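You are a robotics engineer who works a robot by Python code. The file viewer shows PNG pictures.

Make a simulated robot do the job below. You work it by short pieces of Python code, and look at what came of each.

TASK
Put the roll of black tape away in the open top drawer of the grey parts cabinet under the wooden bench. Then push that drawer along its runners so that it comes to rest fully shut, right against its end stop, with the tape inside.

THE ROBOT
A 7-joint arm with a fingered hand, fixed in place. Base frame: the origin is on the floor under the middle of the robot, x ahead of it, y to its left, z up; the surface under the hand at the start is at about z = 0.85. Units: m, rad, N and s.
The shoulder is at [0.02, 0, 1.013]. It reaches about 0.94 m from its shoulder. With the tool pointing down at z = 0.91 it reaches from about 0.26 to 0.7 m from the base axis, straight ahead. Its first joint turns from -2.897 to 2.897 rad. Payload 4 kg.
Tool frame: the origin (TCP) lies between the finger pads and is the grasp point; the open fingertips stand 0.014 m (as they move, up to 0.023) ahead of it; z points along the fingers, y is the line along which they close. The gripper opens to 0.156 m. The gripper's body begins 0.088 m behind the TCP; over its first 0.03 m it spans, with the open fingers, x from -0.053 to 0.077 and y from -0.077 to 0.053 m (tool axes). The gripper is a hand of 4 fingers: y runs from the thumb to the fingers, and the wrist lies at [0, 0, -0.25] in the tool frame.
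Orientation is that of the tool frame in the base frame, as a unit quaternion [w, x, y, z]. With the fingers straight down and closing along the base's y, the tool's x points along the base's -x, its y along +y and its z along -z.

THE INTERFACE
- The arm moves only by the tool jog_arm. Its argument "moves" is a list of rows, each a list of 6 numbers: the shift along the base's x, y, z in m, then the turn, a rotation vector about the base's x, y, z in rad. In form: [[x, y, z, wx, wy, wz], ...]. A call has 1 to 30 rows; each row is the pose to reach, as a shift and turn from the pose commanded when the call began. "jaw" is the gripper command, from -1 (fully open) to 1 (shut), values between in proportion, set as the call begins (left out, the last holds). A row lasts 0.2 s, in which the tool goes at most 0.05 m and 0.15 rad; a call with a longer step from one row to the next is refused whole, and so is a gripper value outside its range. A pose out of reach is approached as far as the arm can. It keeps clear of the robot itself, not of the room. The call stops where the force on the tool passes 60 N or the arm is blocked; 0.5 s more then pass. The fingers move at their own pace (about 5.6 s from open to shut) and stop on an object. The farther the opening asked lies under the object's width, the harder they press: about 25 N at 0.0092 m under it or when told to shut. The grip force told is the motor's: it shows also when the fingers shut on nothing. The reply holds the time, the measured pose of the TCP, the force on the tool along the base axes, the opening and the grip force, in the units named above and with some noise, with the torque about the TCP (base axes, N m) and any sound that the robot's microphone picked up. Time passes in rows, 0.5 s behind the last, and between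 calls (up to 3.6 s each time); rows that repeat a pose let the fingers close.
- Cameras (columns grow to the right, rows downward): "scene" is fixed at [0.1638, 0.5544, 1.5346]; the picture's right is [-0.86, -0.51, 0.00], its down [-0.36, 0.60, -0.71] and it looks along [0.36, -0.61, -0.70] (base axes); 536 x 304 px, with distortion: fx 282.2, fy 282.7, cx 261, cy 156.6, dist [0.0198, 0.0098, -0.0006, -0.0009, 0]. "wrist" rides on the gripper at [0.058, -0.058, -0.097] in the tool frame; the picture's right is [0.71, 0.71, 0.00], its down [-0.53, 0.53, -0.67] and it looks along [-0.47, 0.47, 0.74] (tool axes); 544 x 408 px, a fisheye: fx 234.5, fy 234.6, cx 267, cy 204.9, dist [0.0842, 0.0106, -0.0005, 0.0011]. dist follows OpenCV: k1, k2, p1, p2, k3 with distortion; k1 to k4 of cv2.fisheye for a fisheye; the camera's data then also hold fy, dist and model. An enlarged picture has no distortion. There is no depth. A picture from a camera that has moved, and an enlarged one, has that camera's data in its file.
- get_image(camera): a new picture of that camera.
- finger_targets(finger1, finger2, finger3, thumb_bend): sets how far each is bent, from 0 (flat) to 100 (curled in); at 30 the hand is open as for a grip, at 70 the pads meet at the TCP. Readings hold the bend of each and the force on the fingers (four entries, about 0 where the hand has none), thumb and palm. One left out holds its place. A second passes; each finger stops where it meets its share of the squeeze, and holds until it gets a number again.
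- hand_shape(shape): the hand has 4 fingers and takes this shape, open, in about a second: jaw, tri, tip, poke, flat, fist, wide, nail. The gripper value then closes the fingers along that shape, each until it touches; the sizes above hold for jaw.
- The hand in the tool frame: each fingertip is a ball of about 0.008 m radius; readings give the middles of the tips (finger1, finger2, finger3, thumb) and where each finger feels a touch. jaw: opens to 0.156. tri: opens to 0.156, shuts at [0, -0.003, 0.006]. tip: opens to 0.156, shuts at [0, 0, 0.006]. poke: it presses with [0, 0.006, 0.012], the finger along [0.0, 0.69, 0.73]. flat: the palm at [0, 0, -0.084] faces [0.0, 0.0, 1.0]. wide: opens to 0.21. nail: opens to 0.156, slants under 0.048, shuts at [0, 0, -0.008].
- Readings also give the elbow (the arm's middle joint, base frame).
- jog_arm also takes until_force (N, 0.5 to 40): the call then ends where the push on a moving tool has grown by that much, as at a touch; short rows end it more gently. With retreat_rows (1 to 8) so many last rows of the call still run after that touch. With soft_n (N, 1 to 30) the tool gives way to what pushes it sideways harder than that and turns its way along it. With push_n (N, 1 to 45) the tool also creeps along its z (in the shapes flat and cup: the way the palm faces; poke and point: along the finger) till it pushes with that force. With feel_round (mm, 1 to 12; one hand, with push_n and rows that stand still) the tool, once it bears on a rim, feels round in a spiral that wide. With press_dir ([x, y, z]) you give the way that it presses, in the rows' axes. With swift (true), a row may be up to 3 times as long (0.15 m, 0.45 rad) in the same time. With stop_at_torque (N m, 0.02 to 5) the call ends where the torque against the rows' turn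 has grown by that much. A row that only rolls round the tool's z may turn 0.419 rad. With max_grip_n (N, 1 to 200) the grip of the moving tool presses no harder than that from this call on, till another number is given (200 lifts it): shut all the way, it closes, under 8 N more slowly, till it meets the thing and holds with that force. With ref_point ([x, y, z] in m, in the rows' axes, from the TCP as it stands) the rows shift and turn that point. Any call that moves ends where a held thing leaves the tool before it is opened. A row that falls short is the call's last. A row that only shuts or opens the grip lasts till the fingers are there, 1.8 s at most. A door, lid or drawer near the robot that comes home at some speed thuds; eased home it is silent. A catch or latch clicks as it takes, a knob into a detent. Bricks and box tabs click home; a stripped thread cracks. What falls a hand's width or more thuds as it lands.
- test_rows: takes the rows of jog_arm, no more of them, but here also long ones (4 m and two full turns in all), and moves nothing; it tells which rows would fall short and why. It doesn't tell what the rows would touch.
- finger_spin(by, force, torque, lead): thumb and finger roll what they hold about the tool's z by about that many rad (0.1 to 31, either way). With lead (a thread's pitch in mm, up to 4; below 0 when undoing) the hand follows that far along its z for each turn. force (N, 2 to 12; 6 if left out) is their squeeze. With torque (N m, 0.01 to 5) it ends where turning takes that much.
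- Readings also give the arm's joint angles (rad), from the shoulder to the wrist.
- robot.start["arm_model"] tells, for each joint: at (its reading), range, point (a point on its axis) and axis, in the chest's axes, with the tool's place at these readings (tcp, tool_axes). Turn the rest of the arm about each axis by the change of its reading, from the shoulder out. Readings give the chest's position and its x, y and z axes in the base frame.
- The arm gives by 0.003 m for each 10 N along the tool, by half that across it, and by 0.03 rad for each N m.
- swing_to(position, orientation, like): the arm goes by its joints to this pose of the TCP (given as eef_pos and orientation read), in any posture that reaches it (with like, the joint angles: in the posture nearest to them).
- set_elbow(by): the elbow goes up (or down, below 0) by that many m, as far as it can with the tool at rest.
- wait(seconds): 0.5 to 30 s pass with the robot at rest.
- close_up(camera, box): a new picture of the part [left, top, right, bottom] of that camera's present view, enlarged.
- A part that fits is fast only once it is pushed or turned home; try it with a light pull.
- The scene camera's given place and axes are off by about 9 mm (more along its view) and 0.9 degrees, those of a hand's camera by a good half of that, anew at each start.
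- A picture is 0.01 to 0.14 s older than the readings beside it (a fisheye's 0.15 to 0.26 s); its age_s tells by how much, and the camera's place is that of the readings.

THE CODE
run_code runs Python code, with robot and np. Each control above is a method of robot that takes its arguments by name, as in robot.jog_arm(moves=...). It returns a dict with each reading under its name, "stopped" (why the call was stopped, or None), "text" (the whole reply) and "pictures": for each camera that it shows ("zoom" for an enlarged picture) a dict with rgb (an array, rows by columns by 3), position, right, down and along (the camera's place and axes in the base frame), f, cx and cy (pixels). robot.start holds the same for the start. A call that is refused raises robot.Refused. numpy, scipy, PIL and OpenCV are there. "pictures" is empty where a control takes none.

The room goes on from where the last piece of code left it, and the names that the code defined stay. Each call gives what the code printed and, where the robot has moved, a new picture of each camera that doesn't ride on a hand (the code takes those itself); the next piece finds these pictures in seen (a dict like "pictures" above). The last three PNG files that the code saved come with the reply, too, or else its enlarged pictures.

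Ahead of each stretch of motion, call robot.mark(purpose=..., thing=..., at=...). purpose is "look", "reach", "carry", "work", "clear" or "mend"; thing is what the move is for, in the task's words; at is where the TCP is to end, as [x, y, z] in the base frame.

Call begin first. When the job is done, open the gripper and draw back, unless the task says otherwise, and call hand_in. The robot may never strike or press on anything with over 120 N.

Request:
begin()

```text
The code runs in /workdir/runs/start0.
clock: 0.0
eef_pos: [0.3958, -0.2799, 1.0901]
orientation: [0.001, 0.0, 1.0, 0.0]
ft_force: [0.0, -0.1, 0.2]
torque: [-0.02, -0.02, 0.01]
gripper_width: 0.1559
grasp_force: 0.0
shape: jaw
bend: [30.0, 30.0, 30.0, 30.0]
finger forces: [0.0, 0.0, 0.0, 0.0, 0.0, 0.1]
fingertips: [[0.086, 0.0001, 0.0064], [0.0003, 0.0869, 0.0064], [-0.0858, -0.0003, 0.0056], [-0.0008, -0.0857, 0.0054]]
joint angles: [-1.508, -0.712, -1.52, 1.428, 2.421, -1.71, 1.452]
elbow: [0.0447, -0.2159, 1.2596]
chest position: [-0.0006, -0.0003, 1.014]
chest axes: [[1.0, 0.0004, 0.0], [-0.0004, 1.0, 0.0], [0.0, 0.0, 1.0]]
at 0 s; pictures: scene
```

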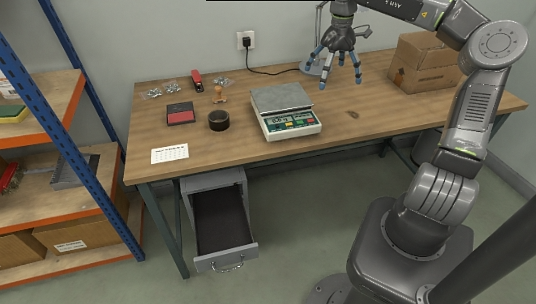

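```python
import numpy as np, cv2
from PIL import Image
s=robot.start
print(s.keys())
print(s['arm_model'])
p=s['pictures']['scene']
print({k:v for k,v in p.items() if k!='rgb'})
z1=robot.close_up(camera='scene',box=[150,60,290,170])
z2=robot.close_up(camera='scene',box=[160,160,300,290])
w=robot.get_image(camera='wrist')
for n,z in (('z1',z1),('z2',z2),('w',w)):
    for k,pp in z['pictures'].items():
        print(n,k,pp['rgb'].shape,{k:v for k,v in pp.items() if k!='rgb'})
        Image.fromarray(pp['rgb']).save(n+'.png')
```

```text
dict_keys(['stopped', 'text', 'clock', 'eef_pos', 'orientation', 'ft_force', 'torque', 'gripper_width', 'grasp_force', 'shape', 'bend', 'finger forces', 'fingertips', 'joint angles', 'elbow', 'chest position', 'chest axes', 'pictures', 'arm_model'])
{'at': [-1.50762, -0.71244, -1.51983, 1.4275, 2.4213, -1.71112, 1.45229], 'range': [[-2.86234, 2.86234], [-1.46608, 2.05949], [-2.56563, 2.56563], [0.03491, 2.56563], [-2.86234, 2.86234], [-2.00713, 0.95993], [-3.00197, 3.00197]], 'point': [[0.02, 0.0, -0.1647], [0.02, 0.0, 0.0], [0.016, -0.0637, 0.0739], [0.0438, -0.2134, 0.2477], [0.1516, -0.251, 0.2919], [0.3951, -0.2801, 0.3268], [0.3952, -0.2801, 0.2568]], 'axis': [[0.0, 0.0, -1.0], [-0.998, 0.0631, 0.0], [-0.0412, -0.6524, 0.7567], [-0.0032, 0.7575, 0.6529], [0.983, -0.1174, 0.141], [-0.1186, -0.9929, 0.0002], [0.001, -0.0004, -1.0]], 'slides': [False, False, False, False, False, False, False], 'tcp': [0.3954, -0.2802, 0.0764], 'tool_axes': [[-1.0, 0.0005, -0.001], [0.0005, 1.0, -0.0004], [0.001, -0.0004, -1.0]]}
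{'position': array([0.1638, 0.5544, 1.5346]), 'right': array([-0.8608, -0.5089,  0.    ]), 'down': array([-0.3573,  0.6045, -0.712 ]), 'along': array([ 0.3623, -0.6129, -0.7022]), 'f': 282.2, 'cx': 261.0, 'cy': 156.6, 'fy': 282.7, 'dist': array([ 0.0198,  0.0098, -0.0006, -0.0009,  0.    ]), 'model': 'radial', 'age_s': 0.064}
z1 zoom (306, 536, 3) {'position': array([0.1638, 0.5544, 1.5346]), 'right': array([-0.8608, -0.5089,  0.    ]), 'down': array([-0.3573,  0.6045, -0.712 ]), 'along': array([ 0.3623, -0.6129, -0.7022]), 'f': 788.9, 'cx': 381.8, 'cy': 268.8, 'age_s': 0.064}
z2 zoom (306, 536, 3) {'position': array([0.1638, 0.5544, 1.5346]), 'right': array([-0.8608, -0.5089,  0.    ]), 'down': array([-0.3573,  0.6045, -0.712 ]), 'along': array([ 0.3623, -0.6129, -0.7022]), 'f': 668.7, 'cx': 341.0, 'cy': -8.2, 'age_s': 0.064}
w wrist (408, 544, 3) {'position': array([ 0.3376, -0.3385,  1.1849]), 'right': array([-0.7073,  0.7069, -0.0014]), 'down': array([0.5249, 0.5265, 0.6688]), 'along': array([ 0.4735,  0.4723, -0.7434]), 'f': 234.5, 'cx': 267.0, 'cy': 204.9, 'fy': 234.6, 'dist': array([ 0.0842,  0.0106, -0.0005,  0.0011]), 'model': 'fisheye', 'age_s': 0.244}
at 0 s; pictures: z1.png, z2.png, w.png
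```

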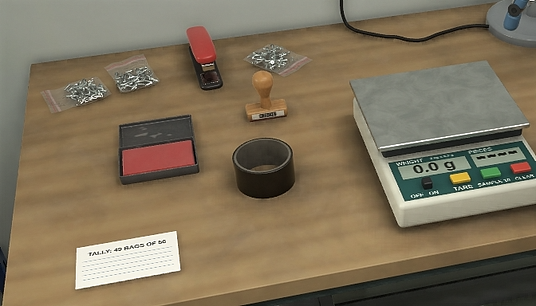

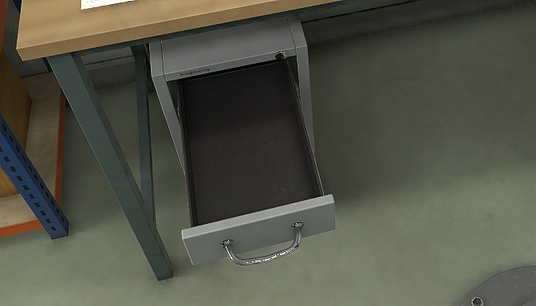

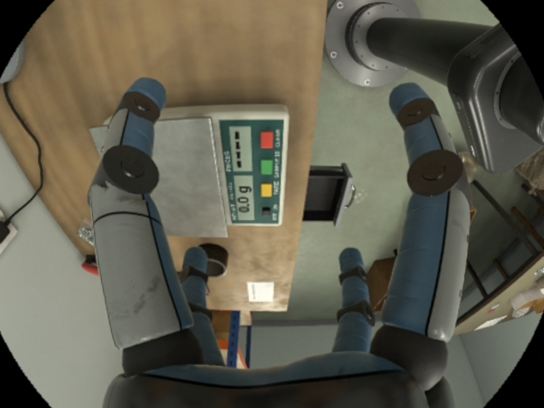

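```python
P={}
def zoom(name,cam,box,scale=2):
    z=robot.close_up(camera=cam,box=box)['pictures']['zoom']
    P[name]=z
    im=Image.fromarray(z['rgb']); im=im.resize((im.width*scale,im.height*scale),Image.BICUBIC); im.save(name+'.png')
    print(name,z['rgb'].shape,{k:v for k,v in z.items() if k!='rgb'})
    return z
zoom('s_tape','scene',[190,95,250,140])
zoom('s_front','scene',[180,230,275,284])
zoom('s_cab','scene',[165,160,260,214])
```

```text
s_tape (306, 536, 3) {'position': array([0.1638, 0.5544, 1.5346]), 'right': array([-0.8608, -0.5089,  0.    ]), 'down': array([-0.3573,  0.6045, -0.712 ]), 'along': array([ 0.3623, -0.6129, -0.7022]), 'f': 1926.9, 'cx': 547.2, 'cy': 419.1, 'age_s': 0.064}
s_front (306, 536, 3) {'position': array([0.1638, 0.5544, 1.5346]), 'right': array([-0.8608, -0.5089,  0.    ]), 'down': array([-0.3573,  0.6045, -0.712 ]), 'along': array([ 0.3623, -0.6129, -0.7022]), 'f': 1597.0, 'cx': 456.5, 'cy': -412.2, 'age_s': 0.064}
s_cab (306, 536, 3) {'position': array([0.1638, 0.5544, 1.5346]), 'right': array([-0.8608, -0.5089,  0.    ]), 'down': array([-0.3573,  0.6045, -0.712 ]), 'along': array([ 0.3623, -0.6129, -0.7022]), 'f': 1597.0, 'cx': 541.4, 'cy': -18.6, 'age_s': 0.064}
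at 0 s; pictures: s_tape.png, s_front.png, s_cab.png
```

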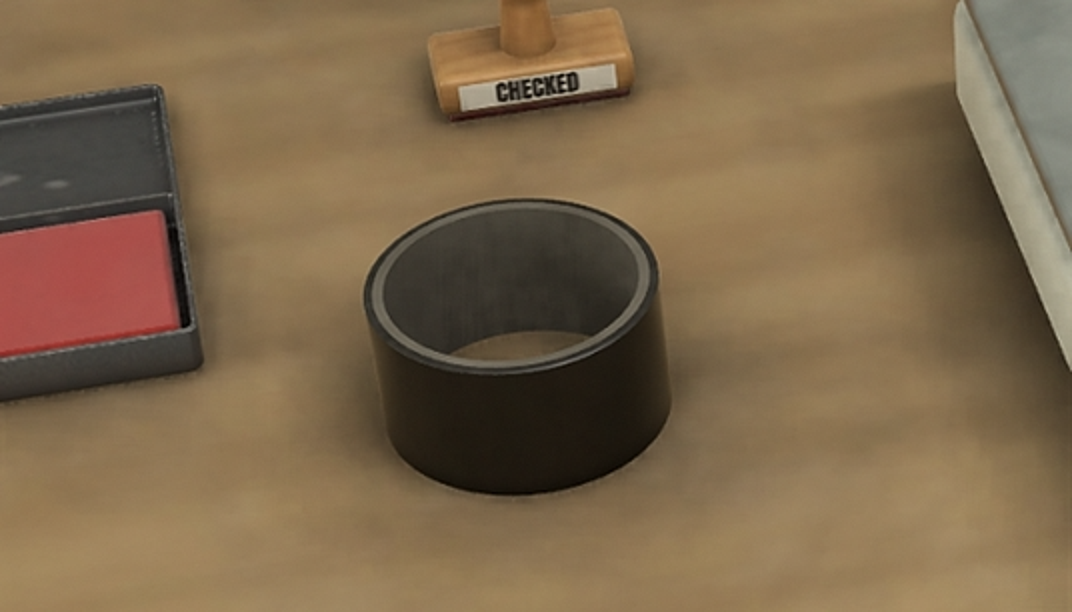

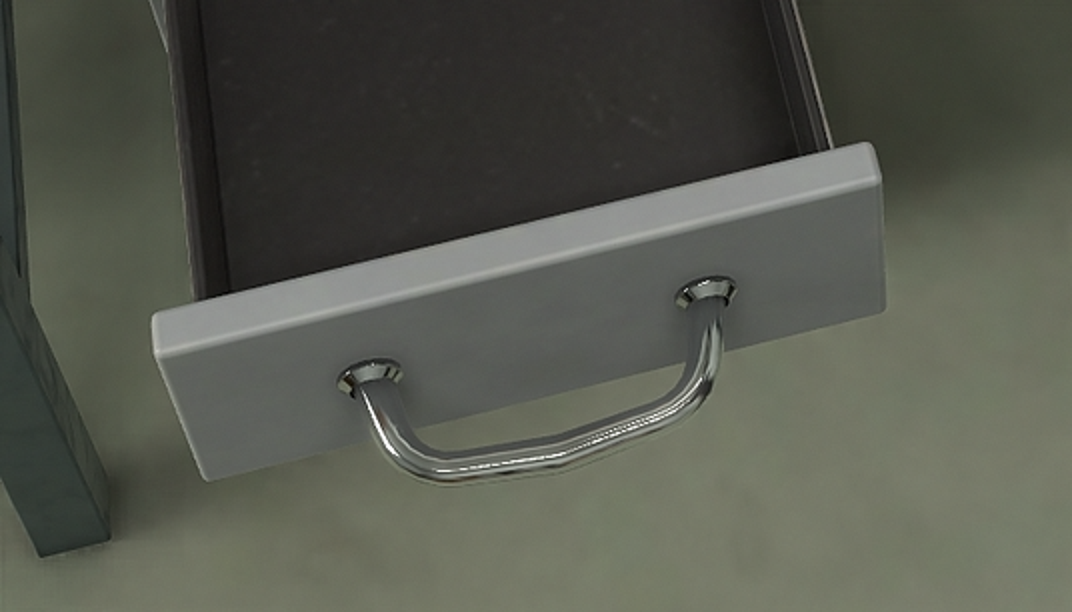

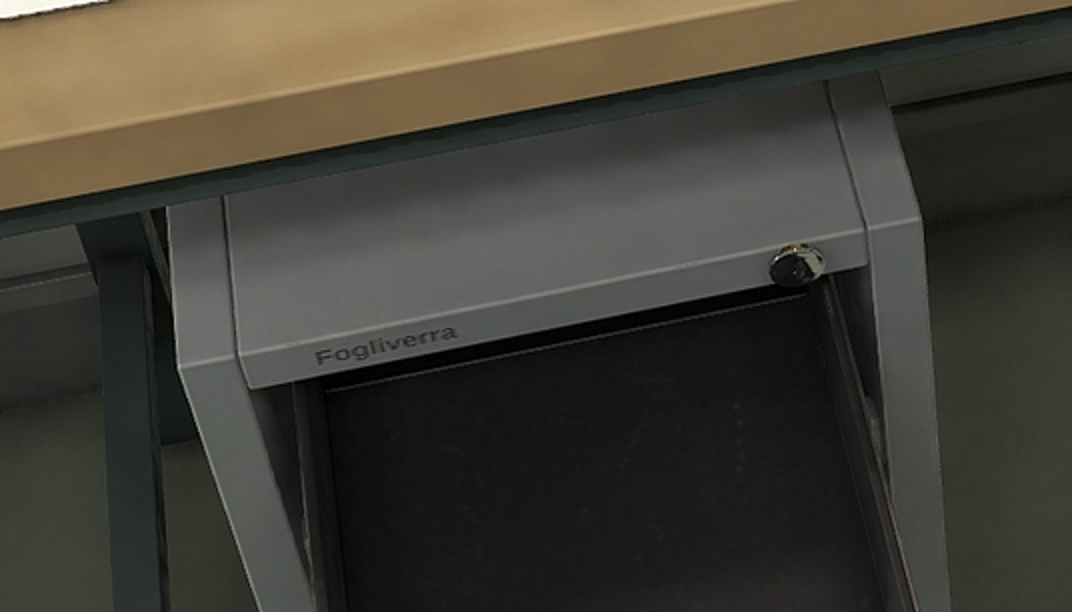

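```python
zoom('w_tape','wrist',[175,225,295,315])
zoom('w_drawer','wrist',[285,150,385,240])
zoom('w_scale','wrist',[150,90,320,250])
```

```text
w_tape (544, 544, 3) {'position': array([ 0.3376, -0.3385,  1.1849]), 'right': array([-0.7073,  0.7069, -0.0014]), 'down': array([0.5249, 0.5265, 0.6688]), 'along': array([ 0.4735,  0.4723, -0.7434]), 'f': 972.8, 'cx': 420.5, 'cy': -21.9, 'age_s': 0.244}
w_drawer (544, 544, 3) {'position': array([ 0.3376, -0.3385,  1.1849]), 'right': array([-0.7073,  0.7069, -0.0014]), 'down': array([0.5249, 0.5265, 0.6688]), 'along': array([ 0.4735,  0.4723, -0.7434]), 'f': 1162.4, 'cx': -89.9, 'cy': 325.7, 'age_s': 0.244}
w_scale (544, 544, 3) {'position': array([ 0.3376, -0.3385,  1.1849]), 'right': array([-0.7073,  0.7069, -0.0014]), 'down': array([0.5249, 0.5265, 0.6688]), 'along': array([ 0.4735,  0.4723, -0.7434]), 'f': 670.6, 'cx': 380.5, 'cy': 389.5, 'age_s': 0.244}
at 0 s; pictures: w_tape.png, w_drawer.png, w_scale.png
```

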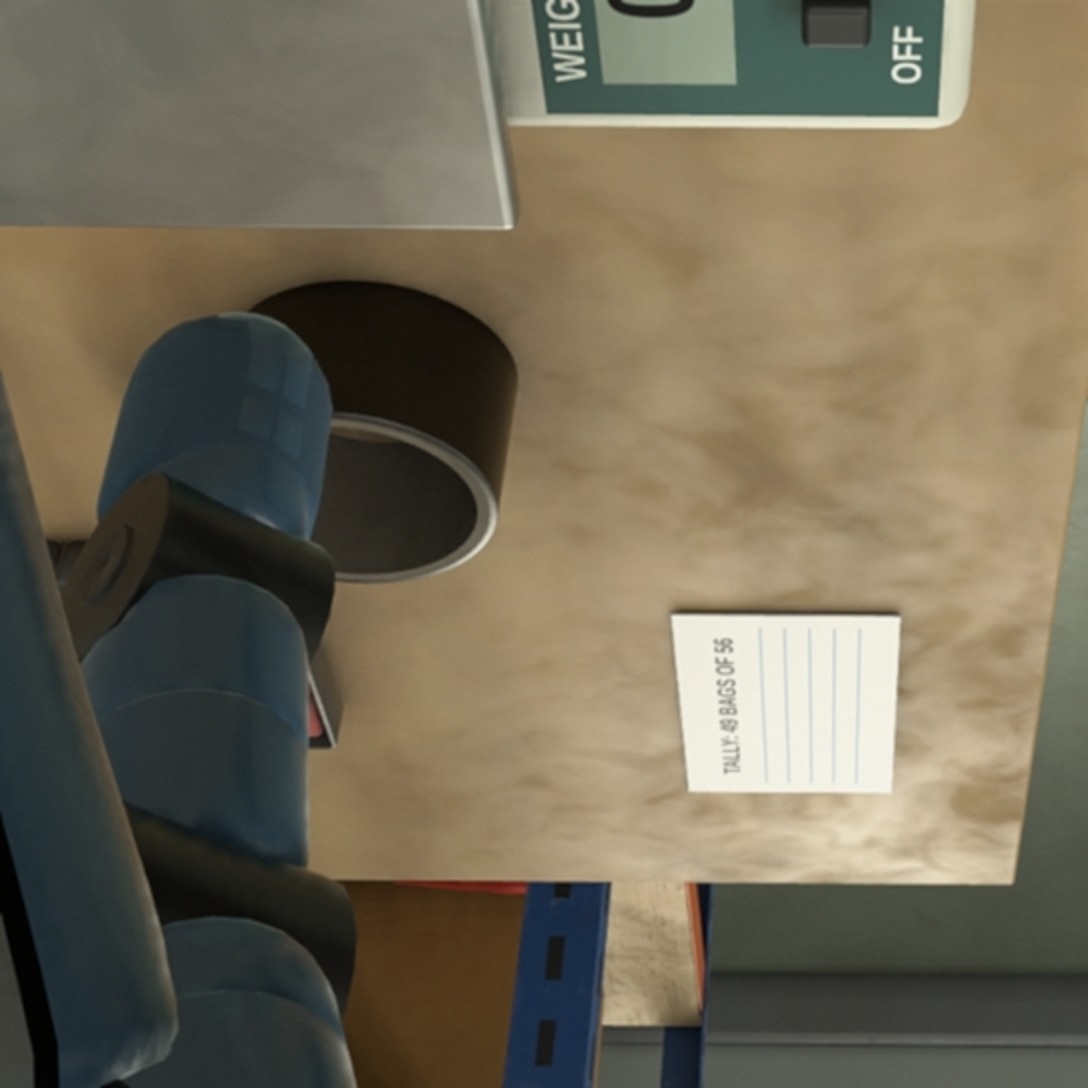

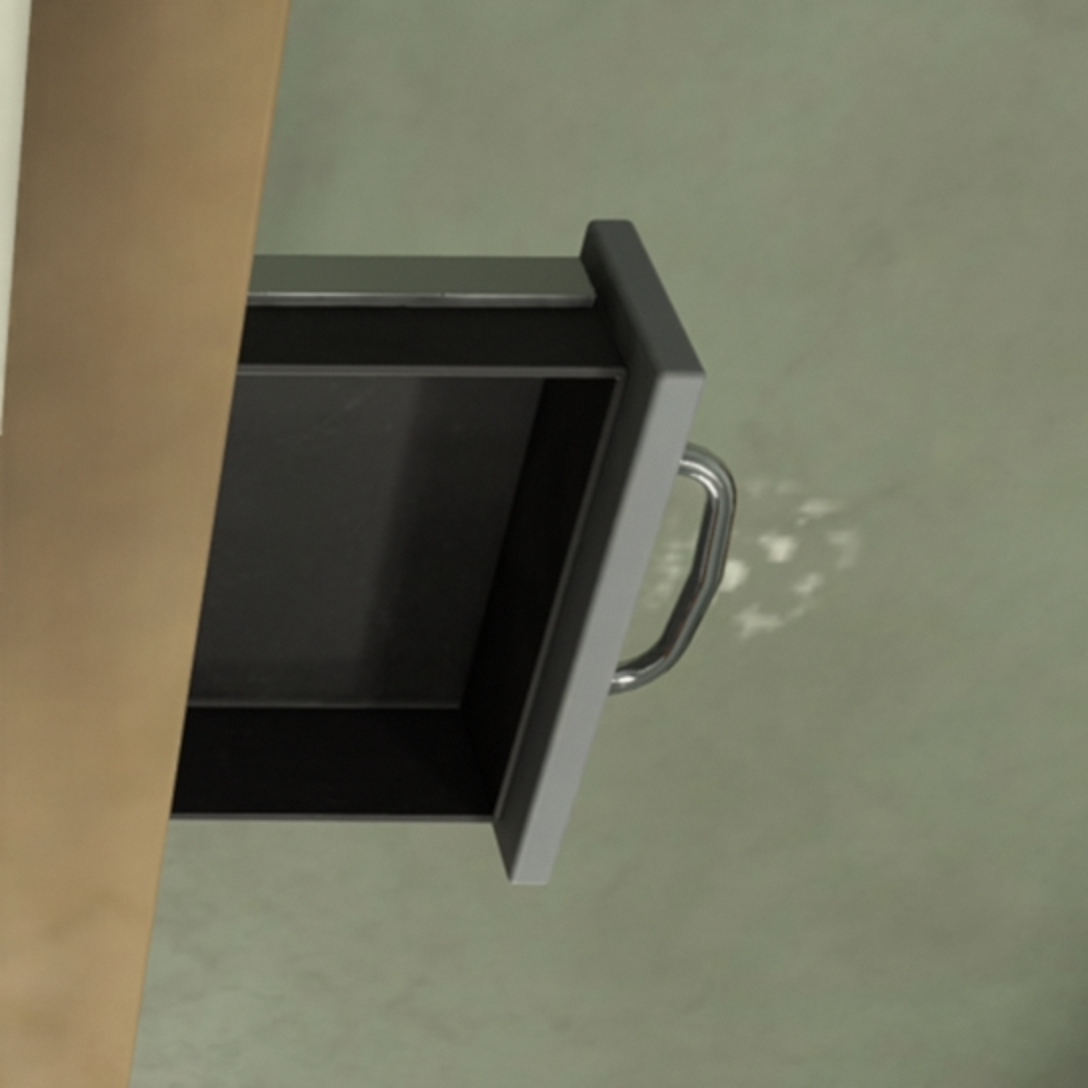

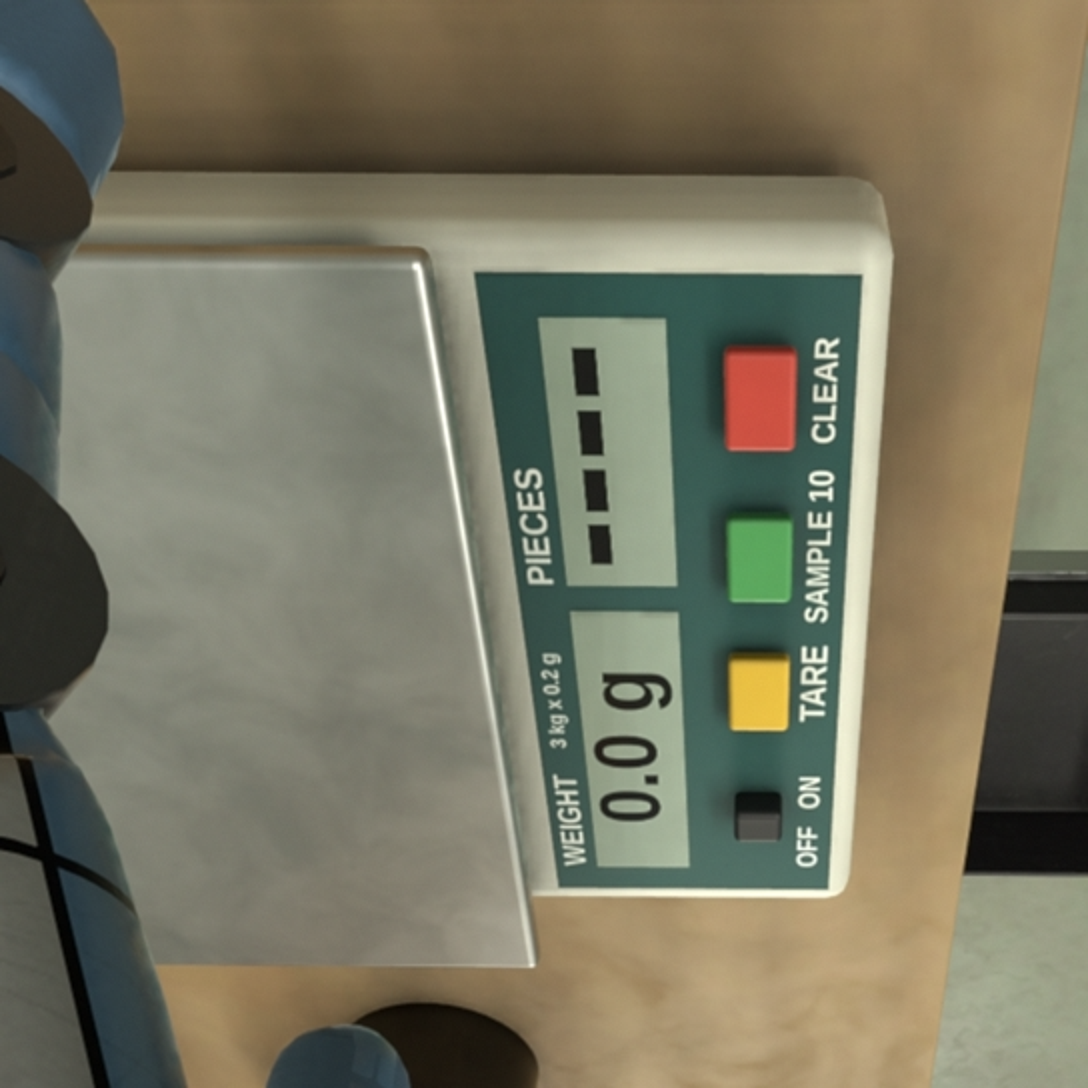

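```python
zoom('s_card','scene',[115,135,210,189])
zoom('s_scale','scene',[240,90,335,144])
def ray(p,u,v,scale=2):
    u=(u+0.5)/scale-0.5; v=(v+0.5)/scale-0.5
    d=p['along']+p['right']*(u-p['cx'])/p['f']+p['down']*(v-p['cy'])/p['f']
    return np.array(p['position']),d/np.linalg.norm(d)
def onz(p,u,v,z,scale=2):
    o,d=ray(p,u,v,scale); return o+d*(z-o[2])/d[2]
def tri(*rs):
    A=np.zeros((3,3));b=np.zeros(3)
    for o,d in rs:
        M=np.eye(3)-np.outer(d,d);A+=M;b+=M@o
    x=np.linalg.solve(A,b)
    return x,[np.linalg.norm(np.cross(x-o,d)) for o,d in rs]
np.set_printoptions(precision=4,suppress=True)
for n,a,b in [('front top outer R',(880,180),(704,374)),('front top outer L',(158,358),(548,883)),('front top inner L',(153,314),(513,882)),('front top inner R',(872,142),(662,374)),('front bottom outer R',(885,308),(632,222)),('handle mid',(555,452),(716,578))]:
    print(n,tri(ray(P['s_front'],*a),ray(P['w_drawer'],*b)))
```

```text
s_card (306, 536, 3) {'position': array([0.1638, 0.5544, 1.5346]), 'right': array([-0.8608, -0.5089,  0.    ]), 'down': array([-0.3573,  0.6045, -0.712 ]), 'along': array([ 0.3623, -0.6129, -0.7022]), 'f': 1603.8, 'cx': 824.6, 'cy': 122.3, 'age_s': 0.064}
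s_scale (306, 536, 3) {'position': array([0.1638, 0.5544, 1.5346]), 'right': array([-0.8608, -0.5089,  0.    ]), 'down': array([-0.3573,  0.6045, -0.712 ]), 'along': array([ 0.3623, -0.6129, -0.7022]), 'f': 1592.9, 'cx': 118.3, 'cy': 376.0, 'age_s': 0.064}
front top outer R (array([0.4305, 0.1357, 0.6064]), [np.float64(0.006790240112773213), np.float64(0.006790240112773076)])
front top outer L (array([0.5892, 0.2951, 0.6063]), [np.float64(0.007711705129988031), np.float64(0.007711705129987972)])
front top inner L (array([0.5985, 0.2853, 0.6068]), [np.float64(0.006960024730554531), np.float64(0.006960024730554559)])
front top inner R (array([0.4392, 0.1261, 0.6072]), [np.float64(0.006853730079564959), np.float64(0.006853730079565112)])
front bottom outer R (array([0.4297, 0.1357, 0.5206]), [np.float64(0.007145241999619021), np.float64(0.007145241999619065)])
handle mid (array([0.48  , 0.2463, 0.5679]), [np.float64(0.0061296168291065534), np.float64(0.006129616829106497)])
at 0 s; pictures: s_card.png, s_scale.png
```

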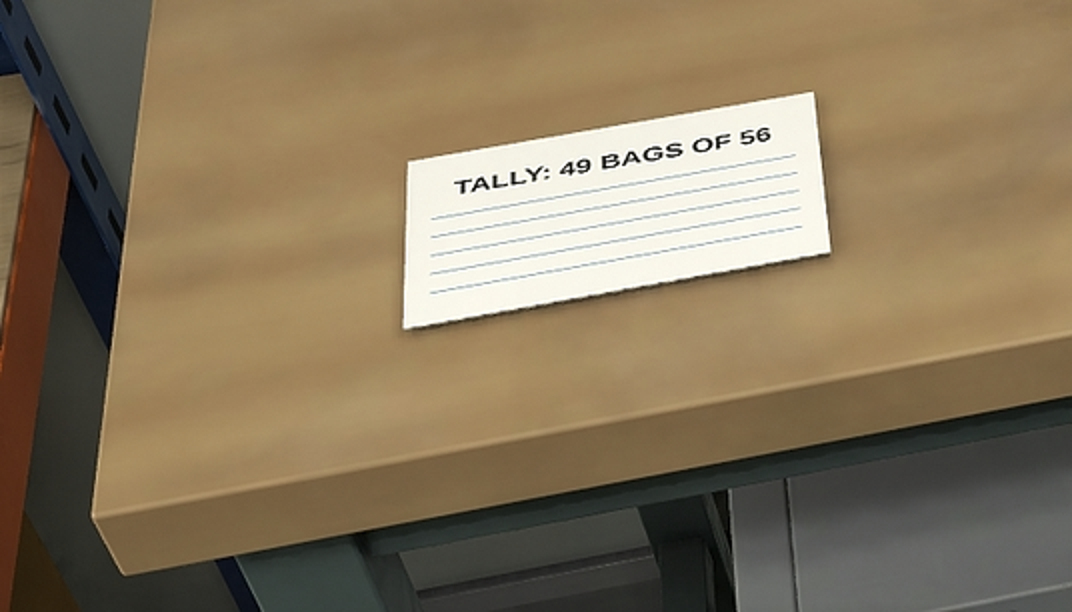

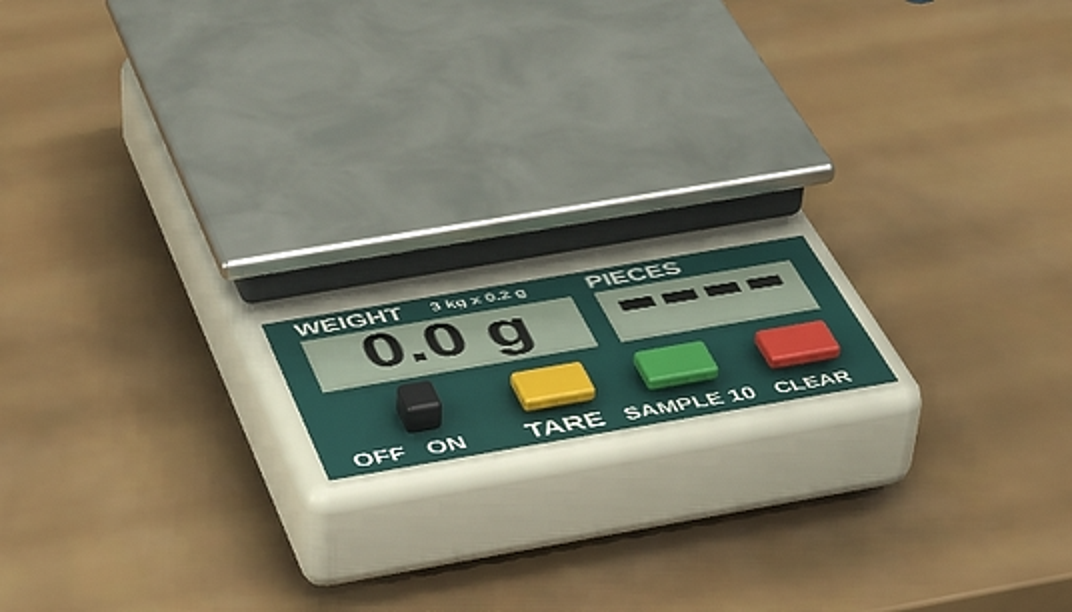

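```python
zoom('s_hand','scene',[290,40,385,94])
zoom('s_base','scene',[290,250,385,303])
zoom('w_base','wrist',[315,0,425,100])
```

```text
s_hand (306, 536, 3) {'position': array([0.1638, 0.5544, 1.5346]), 'right': array([-0.8608, -0.5089,  0.    ]), 'down': array([-0.3573,  0.6045, -0.712 ]), 'along': array([ 0.3623, -0.6129, -0.7022]), 'f': 1601.1, 'cx': -164.4, 'cy': 657.9, 'age_s': 0.064}
s_base (306, 536, 3) {'position': array([0.1638, 0.5544, 1.5346]), 'right': array([-0.8608, -0.5089,  0.    ]), 'down': array([-0.3573,  0.6045, -0.712 ]), 'along': array([ 0.3623, -0.6129, -0.7022]), 'f': 1601.1, 'cx': -163.9, 'cy': -522.5, 'age_s': 0.064}
w_base (544, 544, 3) {'position': array([ 0.3376, -0.3385,  1.1849]), 'right': array([-0.7073,  0.7069, -0.0014]), 'down': array([0.5249, 0.5265, 0.6688]), 'along': array([ 0.4735,  0.4723, -0.7434]), 'f': 703.6, 'cx': -143.9, 'cy': 878.7, 'age_s': 0.244}
at 0 s; pictures: s_hand.png, s_base.png, w_base.png
```

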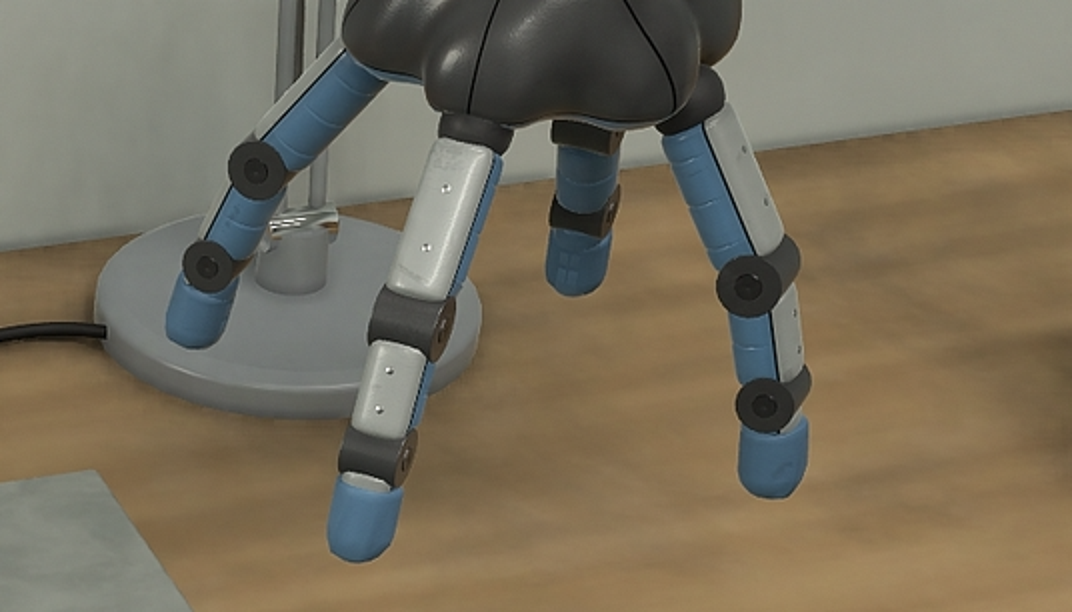

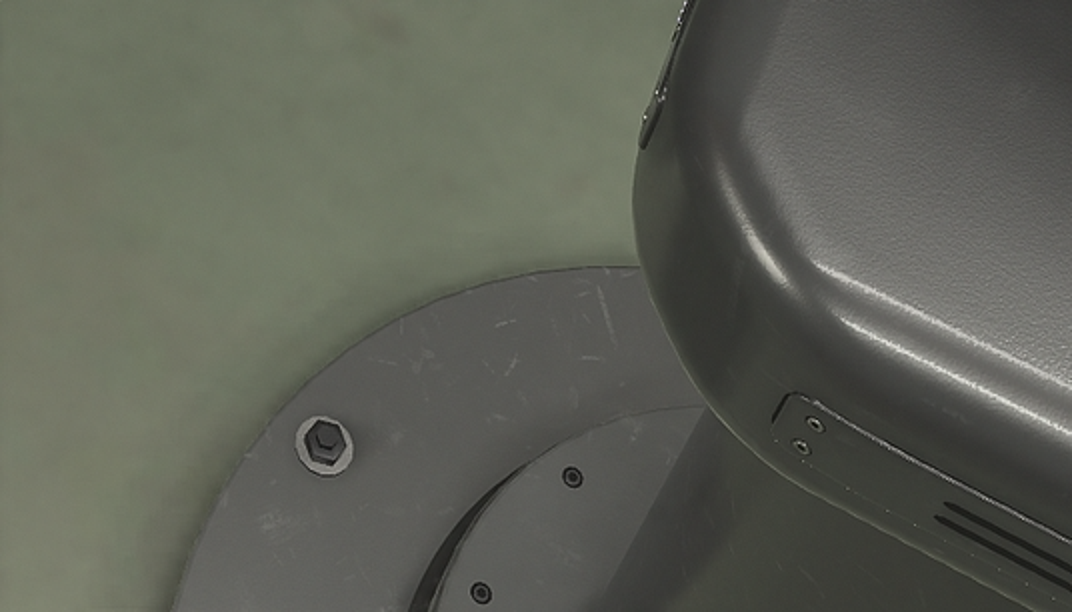

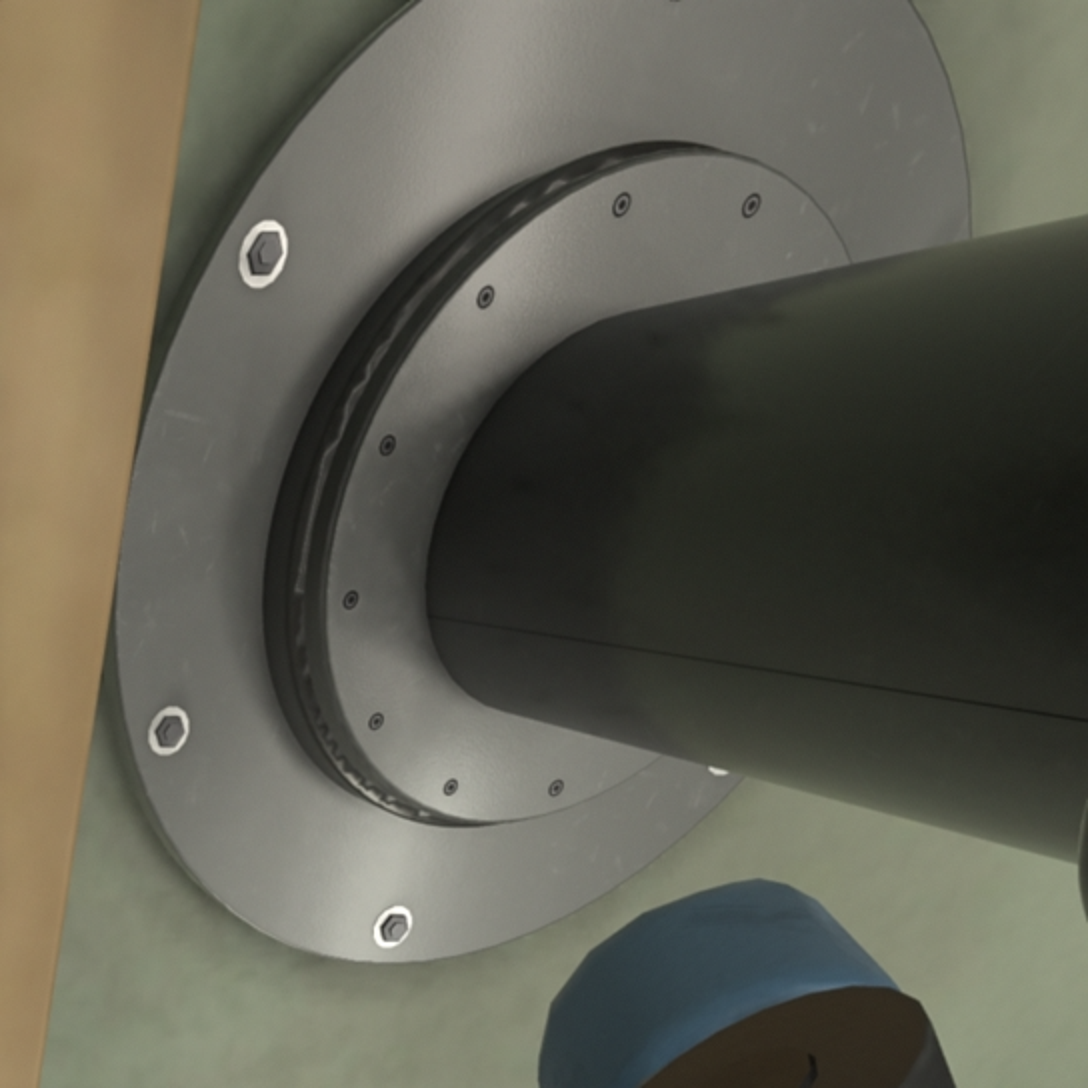

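```python
from scipy.spatial.transform import Rotation as Rot
from scipy.optimize import least_squares
def corr(p,d):
    R=np.array([p['right'],p['down'],p['along']]).T
    U,_,Vt=np.linalg.svd(R);R=U@Vt
    R2=R@Rot.from_rotvec(d[3:6]).as_matrix()
    q=dict(p);q['position']=np.array(p['position'])+R@d[:3];q['right'],q['down'],q['along']=R2.T
    return q
def proj(p,X,scale=2):
    x=np.array(X)-p['position'];z=x@p['along']
    u=p['cx']+p['f']*(x@p['right'])/z;v=p['cy']+p['f']*(x@p['down'])/z
    return np.array([(u+0.5)*scale-0.5,(v+0.5)*scale-0.5]).T
obs={
'fTOR':[('s_front',880,180),('w_drawer',704,374)],
'fTOL':[('s_front',158,358),('w_drawer',548,883)],
'fTIL':[('s_front',153,314),('w_drawer',513,882)],
'fTIR':[('s_front',872,142),('w_drawer',662,374)],
'fBOR':[('s_front',885,308),('w_drawer',632,222)],
'c1':[('s_card',408,161),('w_tape',689,791)],
'c2':[('s_card',814,92),('w_tape',671,614)],
'c3':[('s_card',830,252),('w_tape',901,616)],
'c4':[('s_card',403,328),('w_tape',891,793)],
'bench':[('s_card',92,516),('w_tape',1013,884)],
'p1':[('s_scale',262,324),('w_scale',558,887)],
'p2':[('s_scale',802,236),('w_scale',474,271)],
'p3':[('s_scale',898,380),('w_scale',862,275)],
'p4':[('s_scale',329,479),('w_scale',829,889)],
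'd1':[('s_scale',301,342),('w_scale',598,866)],
'd2':[('s_scale',789,261),('w_scale',538,318)],
'bolt':[('s_base',325,446),('w_base',168,731)],
}
for k,v in obs.items(): print(k,tri(*[ray(P[n],u,w) for n,u,w in v]))
scr=[(751,206),(622,205),(485,297),(387,445),(350,599),(376,721),(451,787),(556,788)]
for z in (0.04,0.06):
  print([onz(P['w_base'],u,v,z)[:2] for u,v in scr])
  print([onz(P['s_base'],u,v,z)[:2] for u,v in [(572,477),(481,593)]])
print([onz(P['w_base'],u,v,0.02)[:2] for u,v in [(264,254),(168,731),(393,927)]])
tcp0=np.array([0.3956,-0.2800,1.0898])
tips=tcp0+np.array([[-0.086,0,-0.006],[0,0.086,-0.006],[0.086,0,-0.006],[0,-0.086,-0.006]])
print(proj(P['s_hand'],tips))
```

```text
fTOR (array([0.4305, 0.1357, 0.6064]), [np.float64(0.006790240112773213), np.float64(0.006790240112773076)])
fTOL (array([0.5892, 0.2951, 0.6063]), [np.float64(0.007711705129988031), np.float64(0.007711705129987972)])
fTIL (array([0.5985, 0.2853, 0.6068]), [np.float64(0.006960024730554531), np.float64(0.006960024730554559)])
fTIR (array([0.4392, 0.1261, 0.6072]), [np.float64(0.006853730079564959), np.float64(0.006853730079565112)])
fBOR (array([0.4297, 0.1357, 0.5206]), [np.float64(0.007145241999619021), np.float64(0.007145241999619065)])
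c1 (array([0.8725, 0.1214, 0.8548]), [np.float64(0.005478279559687719), np.float64(0.005478279559687778)])
c2 (array([0.7839, 0.0332, 0.8552]), [np.float64(0.004803852110558011), np.float64(0.004803852110557901)])
c3 (array([0.7315, 0.0865, 0.8553]), [np.float64(0.004981898275843253), np.float64(0.004981898275843138)])
c4 (array([0.8202, 0.1743, 0.855 ]), [np.float64(0.005822411577669231), np.float64(0.0058224115776691465)])
bench (array([0.8443, 0.2696, 0.852 ]), [np.float64(0.006419617761837825), np.float64(0.006419617761837922)])
p1 (array([ 0.5869, -0.1737,  0.9044]), [np.float64(0.0030549667204924002), np.float64(0.0030549667204920763)])
p2 (array([ 0.4535, -0.3048,  0.9064]), [np.float64(0.0029185485048556586), np.float64(0.0029185485048556594)])
p3 (array([ 0.3964, -0.2475,  0.9063]), [np.float64(0.003537032485112226), np.float64(0.003537032485112172)])
p4 (array([ 0.5294, -0.1155,  0.9045]), [np.float64(0.0032327633089807815), np.float64(0.00323276330898093)])
d1 (array([ 0.571 , -0.1713,  0.9048]), [np.float64(0.003149135543553854), np.float64(0.003149135543553967)])
d2 (array([ 0.4516, -0.2892,  0.9067]), [np.float64(0.003117198964559414), np.float64(0.00311719896455959)])
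bolt (array([ 0.2031, -0.056 ,  0.0794]), [np.float64(0.010456401277250584), np.float64(0.010456401277250631)])
[array([-0.147 , -0.0193]), array([-0.0971, -0.0697]), array([-0.0282, -0.0888]), array([ 0.0404, -0.0709]), array([ 0.0908, -0.0212]), array([0.1093, 0.048 ]), array([0.0909, 0.1173]), array([0.0411, 0.1679])]
[array([ 0.0931, -0.1187]), array([ 0.111 , -0.0515])]
[array([-0.1385, -0.0248]), array([-0.0895, -0.0744]), array([-0.0218, -0.0932]), array([ 0.0456, -0.0755]), array([ 0.0951, -0.0267]), array([0.1133, 0.0413]), array([0.0952, 0.1093]), array([0.0462, 0.159 ])]
[array([ 0.0941, -0.1097]), array([ 0.1117, -0.0433])]
[array([ 0.0465, -0.1895]), array([ 0.2067, -0.0389]), array([0.1552, 0.1761])]
[[759.1999 460.0344]
 [347.4774 517.7866]
 [184.6252 307.9452]
 [564.1905 259.9022]]
at 0 s; pictures: none, as the robot has not moved
```

```python
tipobs=[('s_hand',tips,np.array([(773,468),(361,530),(196,319),(577,268)]))]
levels=[['c1','c2','c3','c4'],['p1','p2','p3','p4','d1','d2'],['fTOR','fTOL','fTIL','fTIR']]
def C(n,x): return corr(P[n],x[:6] if n.startswith('s') else x[6:12])
def fit():
    keys=list(obs)
    X0=np.concatenate([tri(*[ray(P[n],u,w) for n,u,w in obs[k]])[0] for k in keys])
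    def res(x):
        r=[x[:3]/np.array([.005,.005,.009]),x[3:6]/0.009,x[6:9]/0.003,x[9:12]/0.005]
        X=dict(zip(keys,x[12:].reshape(-1,3)))
        cams={n:C(n,x) for n in P}
        for k in keys:
            for n,u,v in obs[k]:
                r.append((proj(cams[n],X[k])-[u,v])/(2*P[n]['f'])/(0.001))
        for n,T,uv in tipobs: r.append(((proj(cams[n],T)-uv)/(2*P[n]['f'])/0.0012).ravel())
        for L in levels:
            z=np.array([X[k][2] for k in L]); r.append((z-z.mean())/0.0005)
        r.append([(X['c1'][2]-X['bench'][2]-0.002)/0.0015])
        r.append((X['fTOR'][:2]-X['fBOR'][:2])/0.001)
        return np.concatenate(r)
    s=least_squares(res,np.concatenate([np.zeros(12),X0]))
    print('cost',s.cost,s.x[:12])
    return s.x[:12],dict(zip(keys,s.x[12:].reshape(-1,3)))
cx_,X=fit()
for k in X: print(k,X[k])
```

```text
cost 4.150649200140577 [-0.0003 -0.0031  0.0016  0.0026 -0.0058  0.0094 -0.001   0.0018 -0.0035
  0.0041  0.0013 -0.0024]
fTOR [0.4345 0.1348 0.6082]
fTOL [0.5936 0.2945 0.6083]
fTIL [0.6029 0.2848 0.6084]
fTIR [0.4435 0.1254 0.6083]
fBOR [0.4342 0.1349 0.5213]
c1 [0.876  0.1209 0.8586]
c2 [0.7874 0.0328 0.8586]
c3 [0.7348 0.0862 0.8587]
c4 [0.8236 0.1739 0.8587]
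bench [0.8474 0.269  0.8562]
p1 [ 0.5904 -0.1742  0.9065]
p2 [ 0.4572 -0.3064  0.9065]
p3 [ 0.3997 -0.2482  0.9066]
p4 [ 0.5325 -0.1157  0.9065]
d1 [ 0.5747 -0.1717  0.9066]
d2 [ 0.4556 -0.2905  0.9066]
bolt [ 0.209  -0.0579  0.0752]
at 0 s; pictures: none, as the robot has not moved
```

```python
U=np.array([1,1,0])/2**.5; V=np.array([1,-1,0])/2**.5; Z=np.array([0,0,1.])
def uv(x): return np.array([x@U,x@V,x[2]])
def xyz(u,v,z): return u*U+v*V+z*Z
def onpl(p,a,b,n,c,scale=2):
    o,d=ray(p,a,b,scale); return o+d*(c-o@n)/(d@n)
cam={n:C(n,cx_) for n in P}
for k in ['fTOR','fTOL','fTIL','fTIR','fBOR','bench','p1','p4']: print(k,uv(X[k]))
vi=0.2265
w=cam['w_drawer']
print('box top near',uv(onpl(w,626,368,V,vi)),'far',uv(onpl(w,495,821,V,vi)))
print('box bottom near outer',uv(onpl(w,581,257,V,vi)))
print('floor far inner',uv(onpl(w,462,706,V,vi+0.004)))
print('handle',uv(tri(ray(cam['s_front'],555,452),ray(w,716,578))[0]))
s=cam['s_cab']
for z in (0.60,0.61,0.62,0.63,0.64):
    print(z,uv(onz(s,180,370,z)),uv(onz(s,921,218,z)))
s=cam['s_front']
print('handle feet',uv(onpl(s,370,380,V,0.211)),uv(onpl(s,706,294,V,0.211)))
# tape
sp=[(364,297),(659,268),(520,198),(500,377),(400,238),(620,219),(410,358),(610,342)]
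wp=[(340,414),(420,432),(480,474),(497,515),(470,560),(400,581),(350,582)]
sb=[(388,440),(430,479),(520,494),(600,476),(655,439),(671,400)]
wb=[(260,305),(300,286),(355,280),(430,295),(490,332),(517,378)]
def rt(x):
    c=x[:2];r=x[2];zt=x[3];zb=x[4]
    o=[np.linalg.norm(onz(cam['s_tape'],a,b,zt)[:2]-c)-r for a,b in sp]+[np.linalg.norm(onz(cam['w_tape'],a,b,zt)[:2]-c)-r for a,b in wp]
    o+=[np.linalg.norm(onz(cam['s_tape'],a,b,zb)[:2]-c)-r for a,b in sb]+[np.linalg.norm(onz(cam['w_tape'],a,b,zb)[:2]-c)-r for a,b in wb]
    return o
t=least_squares(rt,[0.75,-0.1,0.045,0.9,0.85]);print(t.x,t.fun, uv(np.r_[t.x[:2],0]))
s=cam['s_tape']
print('stamp',uv(onz(s,448,122,.855)),uv(onz(s,632,96,.855)),'pad',uv(onz(s,203,368,.855)),uv(onz(s,170,100,.855)))
print('scale',uv(onz(cam['s_scale'],305,580,.86)),uv(onz(cam['s_scale'],125,135,.86)))
```

```text
fTOR [0.4025 0.2119 0.6082]
fTOL [0.6279 0.2115 0.6083]
fTIL [0.6277 0.225  0.6084]
fTIR [0.4022 0.2249 0.6083]
fBOR [0.4024 0.2117 0.5213]
bench [0.7894 0.409  0.8562]
p1 [0.2943 0.5407 0.9065]
p4 [0.2947 0.4583 0.9065]
box top near [0.4165 0.2265 0.5848] far [0.623  0.2265 0.582 ]
box bottom near outer [0.414  0.2265 0.5243]
floor far inner [0.6119 0.2305 0.531 ]
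handle [0.5161 0.1689 0.5694]
0.6 [0.6557 0.5317 0.6   ] [0.3735 0.5328 0.6   ]
0.61 [0.6541 0.5231 0.61  ] [0.3749 0.5242 0.61  ]
0.62 [0.6526 0.5145 0.62  ] [0.3763 0.5156 0.62  ]
0.63 [0.651  0.5059 0.63  ] [0.3778 0.507  0.63  ]
0.64 [0.6494 0.4973 0.64  ] [0.3792 0.4984 0.64  ]
handle feet [0.5695 0.211  0.5617] [0.4612 0.211  0.5633]
[ 0.7517 -0.1126  0.0407  0.8992  0.8575] [-0.0002  0.0002  0.0006  0.0009 -0.0001  0.0004 -0.     -0.0009 -0.0003
  0.0002 -0.0002  0.0001  0.0007 -0.0004 -0.0007  0.0004  0.0004 -0.0004
 -0.0006  0.0001 -0.0002 -0.001   0.0002  0.0007  0.0004 -0.0003  0.0002] [0.4519 0.6111 0.    ]
stamp [0.4548 0.7625 0.855 ] [0.3968 0.7614 0.855 ] pad [0.5402 0.6561 0.855 ] [0.5377 0.7981 0.855 ]
scale [0.3005 0.4661 0.86  ] [0.2985 0.7288 0.86  ]
at 0 s; pictures: none, as the robot has not moved
```

```python
R0=Rot.from_quat([0,1,0,0])
cmd={'p':np.array([0.3956,-0.2800,1.0900]),'R':R0}
def ori(az_deg,tilt_deg):
    # fingers lean toward azimuth az; the four fingers stand diagonal to the lean
    a=np.radians(az_deg); d=np.array([np.cos(a),np.sin(a),0])
    return Rot.from_rotvec(np.cross(-Z,d)*np.radians(tilt_deg))*Rot.from_rotvec(Z*(a+np.pi/4))*R0
def row(p,R): return list(np.r_[np.array(p)-cmd['p'],(R*cmd['R'].inv()).as_rotvec()])
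tape=np.array([0.7517,-0.1126,0.881])
for tl in (12,14,16,18,20):
    R=ori(-9,tl); zt=R.apply([0,0,1]); g=tape-0.015*zt
    r=robot.test_rows(moves=[row(g-0.1*zt,R),row(g,R)])
    print(tl,g,r['text'])
R=ori(-9,18); zt=R.apply([0,0,1]); g=tape-0.015*zt
Rd=ori(-45,18);Rp=ori(-45,62)
r=robot.test_rows(moves=[row(g-0.1*zt,R),row(g,R),row(g-0.08*zt,R),row(xyz(.515,.31,.95),Rd),row(xyz(.515,.335,.57),Rd),row(xyz(.515,.29,.70),Rd),row(xyz(.515,.12,.66),Rp),row(xyz(.515,.15,.56),Rp),row(xyz(.515,.49,.56),Rp)])
print(r)
```

```text
12 [ 0.7486 -0.1121  0.8957] would fall short: row 1, 2 (row 1: joint 1 at its end (1 is at the shoulder); short by 0.01 m and 0.017 rad; no clear posture reaches the last pose from here; it does with the tool turned by [-0.035, -0.262, 0.0] rad about the base axes)
fingertips at the last pose, as now bent (base frame): [[0.681, -0.163, 0.877], [0.7, -0.043, 0.877], [0.818, -0.062, 0.902], [0.799, -0.182, 0.902]]
14 [ 0.7481 -0.112   0.8956] every row is in reach
fingertips at the last pose, as now bent (base frame): [[0.682, -0.163, 0.875], [0.701, -0.043, 0.875], [0.817, -0.062, 0.904], [0.798, -0.182, 0.904]]
16 [ 0.7476 -0.112   0.8954] every row is in reach
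fingertips at the last pose, as now bent (base frame): [[0.682, -0.163, 0.872], [0.701, -0.043, 0.873], [0.816, -0.062, 0.906], [0.797, -0.182, 0.906]]
18 [ 0.7471 -0.1119  0.8953] every row is in reach
fingertips at the last pose, as now bent (base frame): [[0.682, -0.163, 0.87], [0.701, -0.043, 0.87], [0.815, -0.061, 0.908], [0.796, -0.182, 0.908]]
20 [ 0.7466 -0.1118  0.8951] every row is in reach
fingertips at the last pose, as now bent (base frame): [[0.682, -0.163, 0.868], [0.702, -0.043, 0.868], [0.814, -0.061, 0.91], [0.795, -0.181, 0.91]]
{'stopped': None, 'text': 'would fall short: row 5, 7, 8, 9 (row 5: joint 1, 2 at its end (1 is at the shoulder); short by 0.033 m and 0.0 rad; another posture of the arm reaches the last pose)\nfingertips at the last pose, as now bent (base frame): [[0.651, -0.009, 0.503], [0.737, 0.077, 0.503], [0.777, 0.037, 0.611], [0.691, -0.049, 0.611]]', 'would fall short': 'row 5, 7, 8, 9 (row 5: joint 1, 2 at its end (1 is at the shoulder); short by 0.033 m and 0.0 rad; another posture of the arm reaches the last pose)', 'fingertips at the last pose, as now bent (base frame)': [[0.651, -0.009, 0.503], [0.737, 0.077, 0.503], [0.777, 0.037, 0.611], [0.691, -0.049, 0.611]], 'pictures': {}}
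at 0 s; pictures: scene
```

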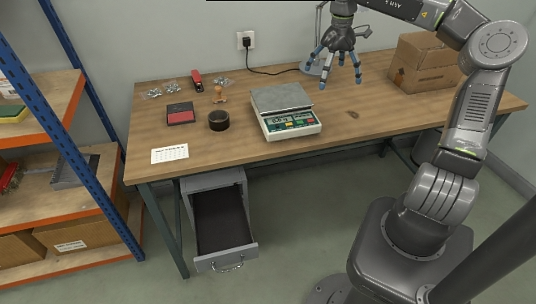

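```python
am=robot.start['arm_model']
q0=np.array(am['at']);rng=np.array(am['range']);pts=np.array(am['point']);ax=np.array(am['axis']);ax/=np.linalg.norm(ax,axis=1)[:,None]
chest=np.array([0,0,1.0135])
Rt0=Rot.from_matrix(np.array(am['tool_axes']).T).as_matrix()
def fk(q):
    R=np.eye(3);t=np.zeros(3);J=[]
    for i in range(7):
        J.append(R@pts[i]+t+chest)
        Ri=Rot.from_rotvec(ax[i]*(q[i]-q0[i])).as_matrix()
        t=t+R@(pts[i]-Ri@pts[i]);R=R@Ri
    return R@np.array(am['tcp'])+t+chest,Rot.from_matrix(R@Rt0),np.array(J)
def ik(p,R,qs,w=0.003):
    def f(q):
        a,b,_=fk(q);return np.r_[a-p,0.3*(b*R.inv()).as_rotvec(),w*(q-qs)]
    s=least_squares(f,np.clip(qs,rng[:,0]+1e-3,rng[:,1]-1e-3),bounds=(rng[:,0],rng[:,1]))
    return s.x,np.linalg.norm(s.fun[:6])
Rg=ori(-9,16); zt=Rg.apply([0,0,1]); g=tape-0.015*zt; pre=g-0.11*zt
rs=np.random.default_rng(0);sol=[]
for i in range(60):
    q,e=ik(pre,Rg,rs.uniform(rng[:,0],rng[:,1]),0.001)
    if e<0.001: sol.append(q)
for q in sorted(sol,key=lambda q:(np.sign(q[1]),np.sign(q[5]),q[2])): print(q.round(2),fk(q)[2][3].round(3))
```

```text
[-2.66 -1.38 -1.09  0.67  1.21 -1.75  1.08] [ 0.315 -0.118  1.093]
[-0.05  1.52 -2.57  0.67 -0.65 -1.89  0.6 ] [ 0.344 -0.004  1.062]
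[-0.2   1.08 -1.22  0.67 -2.06 -1.49  0.51] [0.314 0.024 1.156]
[-0.2   1.08 -1.22  0.67 -2.07 -1.48  0.51] [0.314 0.024 1.156]
[-0.18  1.05 -1.11  0.67 -2.17 -1.46  0.53] [0.311 0.02  1.162]
[-0.18  1.04 -1.08  0.67 -2.19 -1.45  0.54] [0.311 0.019 1.164]
[-0.02  0.91 -0.47  0.67 -2.74 -1.34  0.67] [ 0.297 -0.013  1.189]
[ 0.03  0.89 -0.33  0.67 -2.86 -1.33  0.7 ] [ 0.295 -0.021  1.191]
[ 0.03  0.89 -0.33  0.67 -2.86 -1.33  0.7 ] [ 0.295 -0.021  1.191]
[ 0.03  0.89 -0.33  0.67 -2.86 -1.33  0.7 ] [ 0.295 -0.021  1.191]
[ 0.03  0.89 -0.33  0.67 -2.86 -1.33  0.7 ] [ 0.295 -0.021  1.191]
[ 0.27  0.89  0.33  0.67  2.86 -1.33  0.88] [ 0.288 -0.062  1.191]
[ 0.31  0.9   0.44  0.67  2.77 -1.34  0.9 ] [ 0.288 -0.069  1.189]
[ 0.35  0.92  0.56  0.67  2.66 -1.36  0.93] [ 0.288 -0.076  1.186]
[ 0.44  0.98  0.89  0.67  2.37 -1.41  1.01] [ 0.29  -0.095  1.174]
[ 0.45  0.99  0.92  0.67  2.35 -1.41  1.01] [ 0.29  -0.097  1.173]
[ 0.46  1.01  0.98  0.67  2.29 -1.43  1.03] [ 0.29 -0.1   1.17]
[ 0.49  1.05  1.14  0.67  2.14 -1.46  1.05] [ 0.292 -0.107  1.161]
[ 0.49  1.06  1.15  0.67  2.13 -1.47  1.06] [ 0.293 -0.108  1.16 ]
[ 0.5   1.08  1.21  0.67  2.07 -1.48  1.07] [ 0.294 -0.111  1.156]
[ 0.51  1.1   1.27  0.67  2.01 -1.5   1.07] [ 0.295 -0.113  1.152]
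[ 0.53  1.16  1.46  0.67  1.82 -1.56  1.1 ] [ 0.299 -0.119  1.139]
[ 0.53  1.19  1.53  0.67  1.75 -1.58  1.1 ] [ 0.3   -0.12   1.134]
[ 0.51  1.31  1.85  0.67  1.42 -1.69  1.1 ] [ 0.309 -0.121  1.108]
[ 0.35  1.52  2.57  0.67  0.65 -1.89  0.98] [ 0.331 -0.093  1.062]
at 0 s; pictures: none, as the robot has not moved
```

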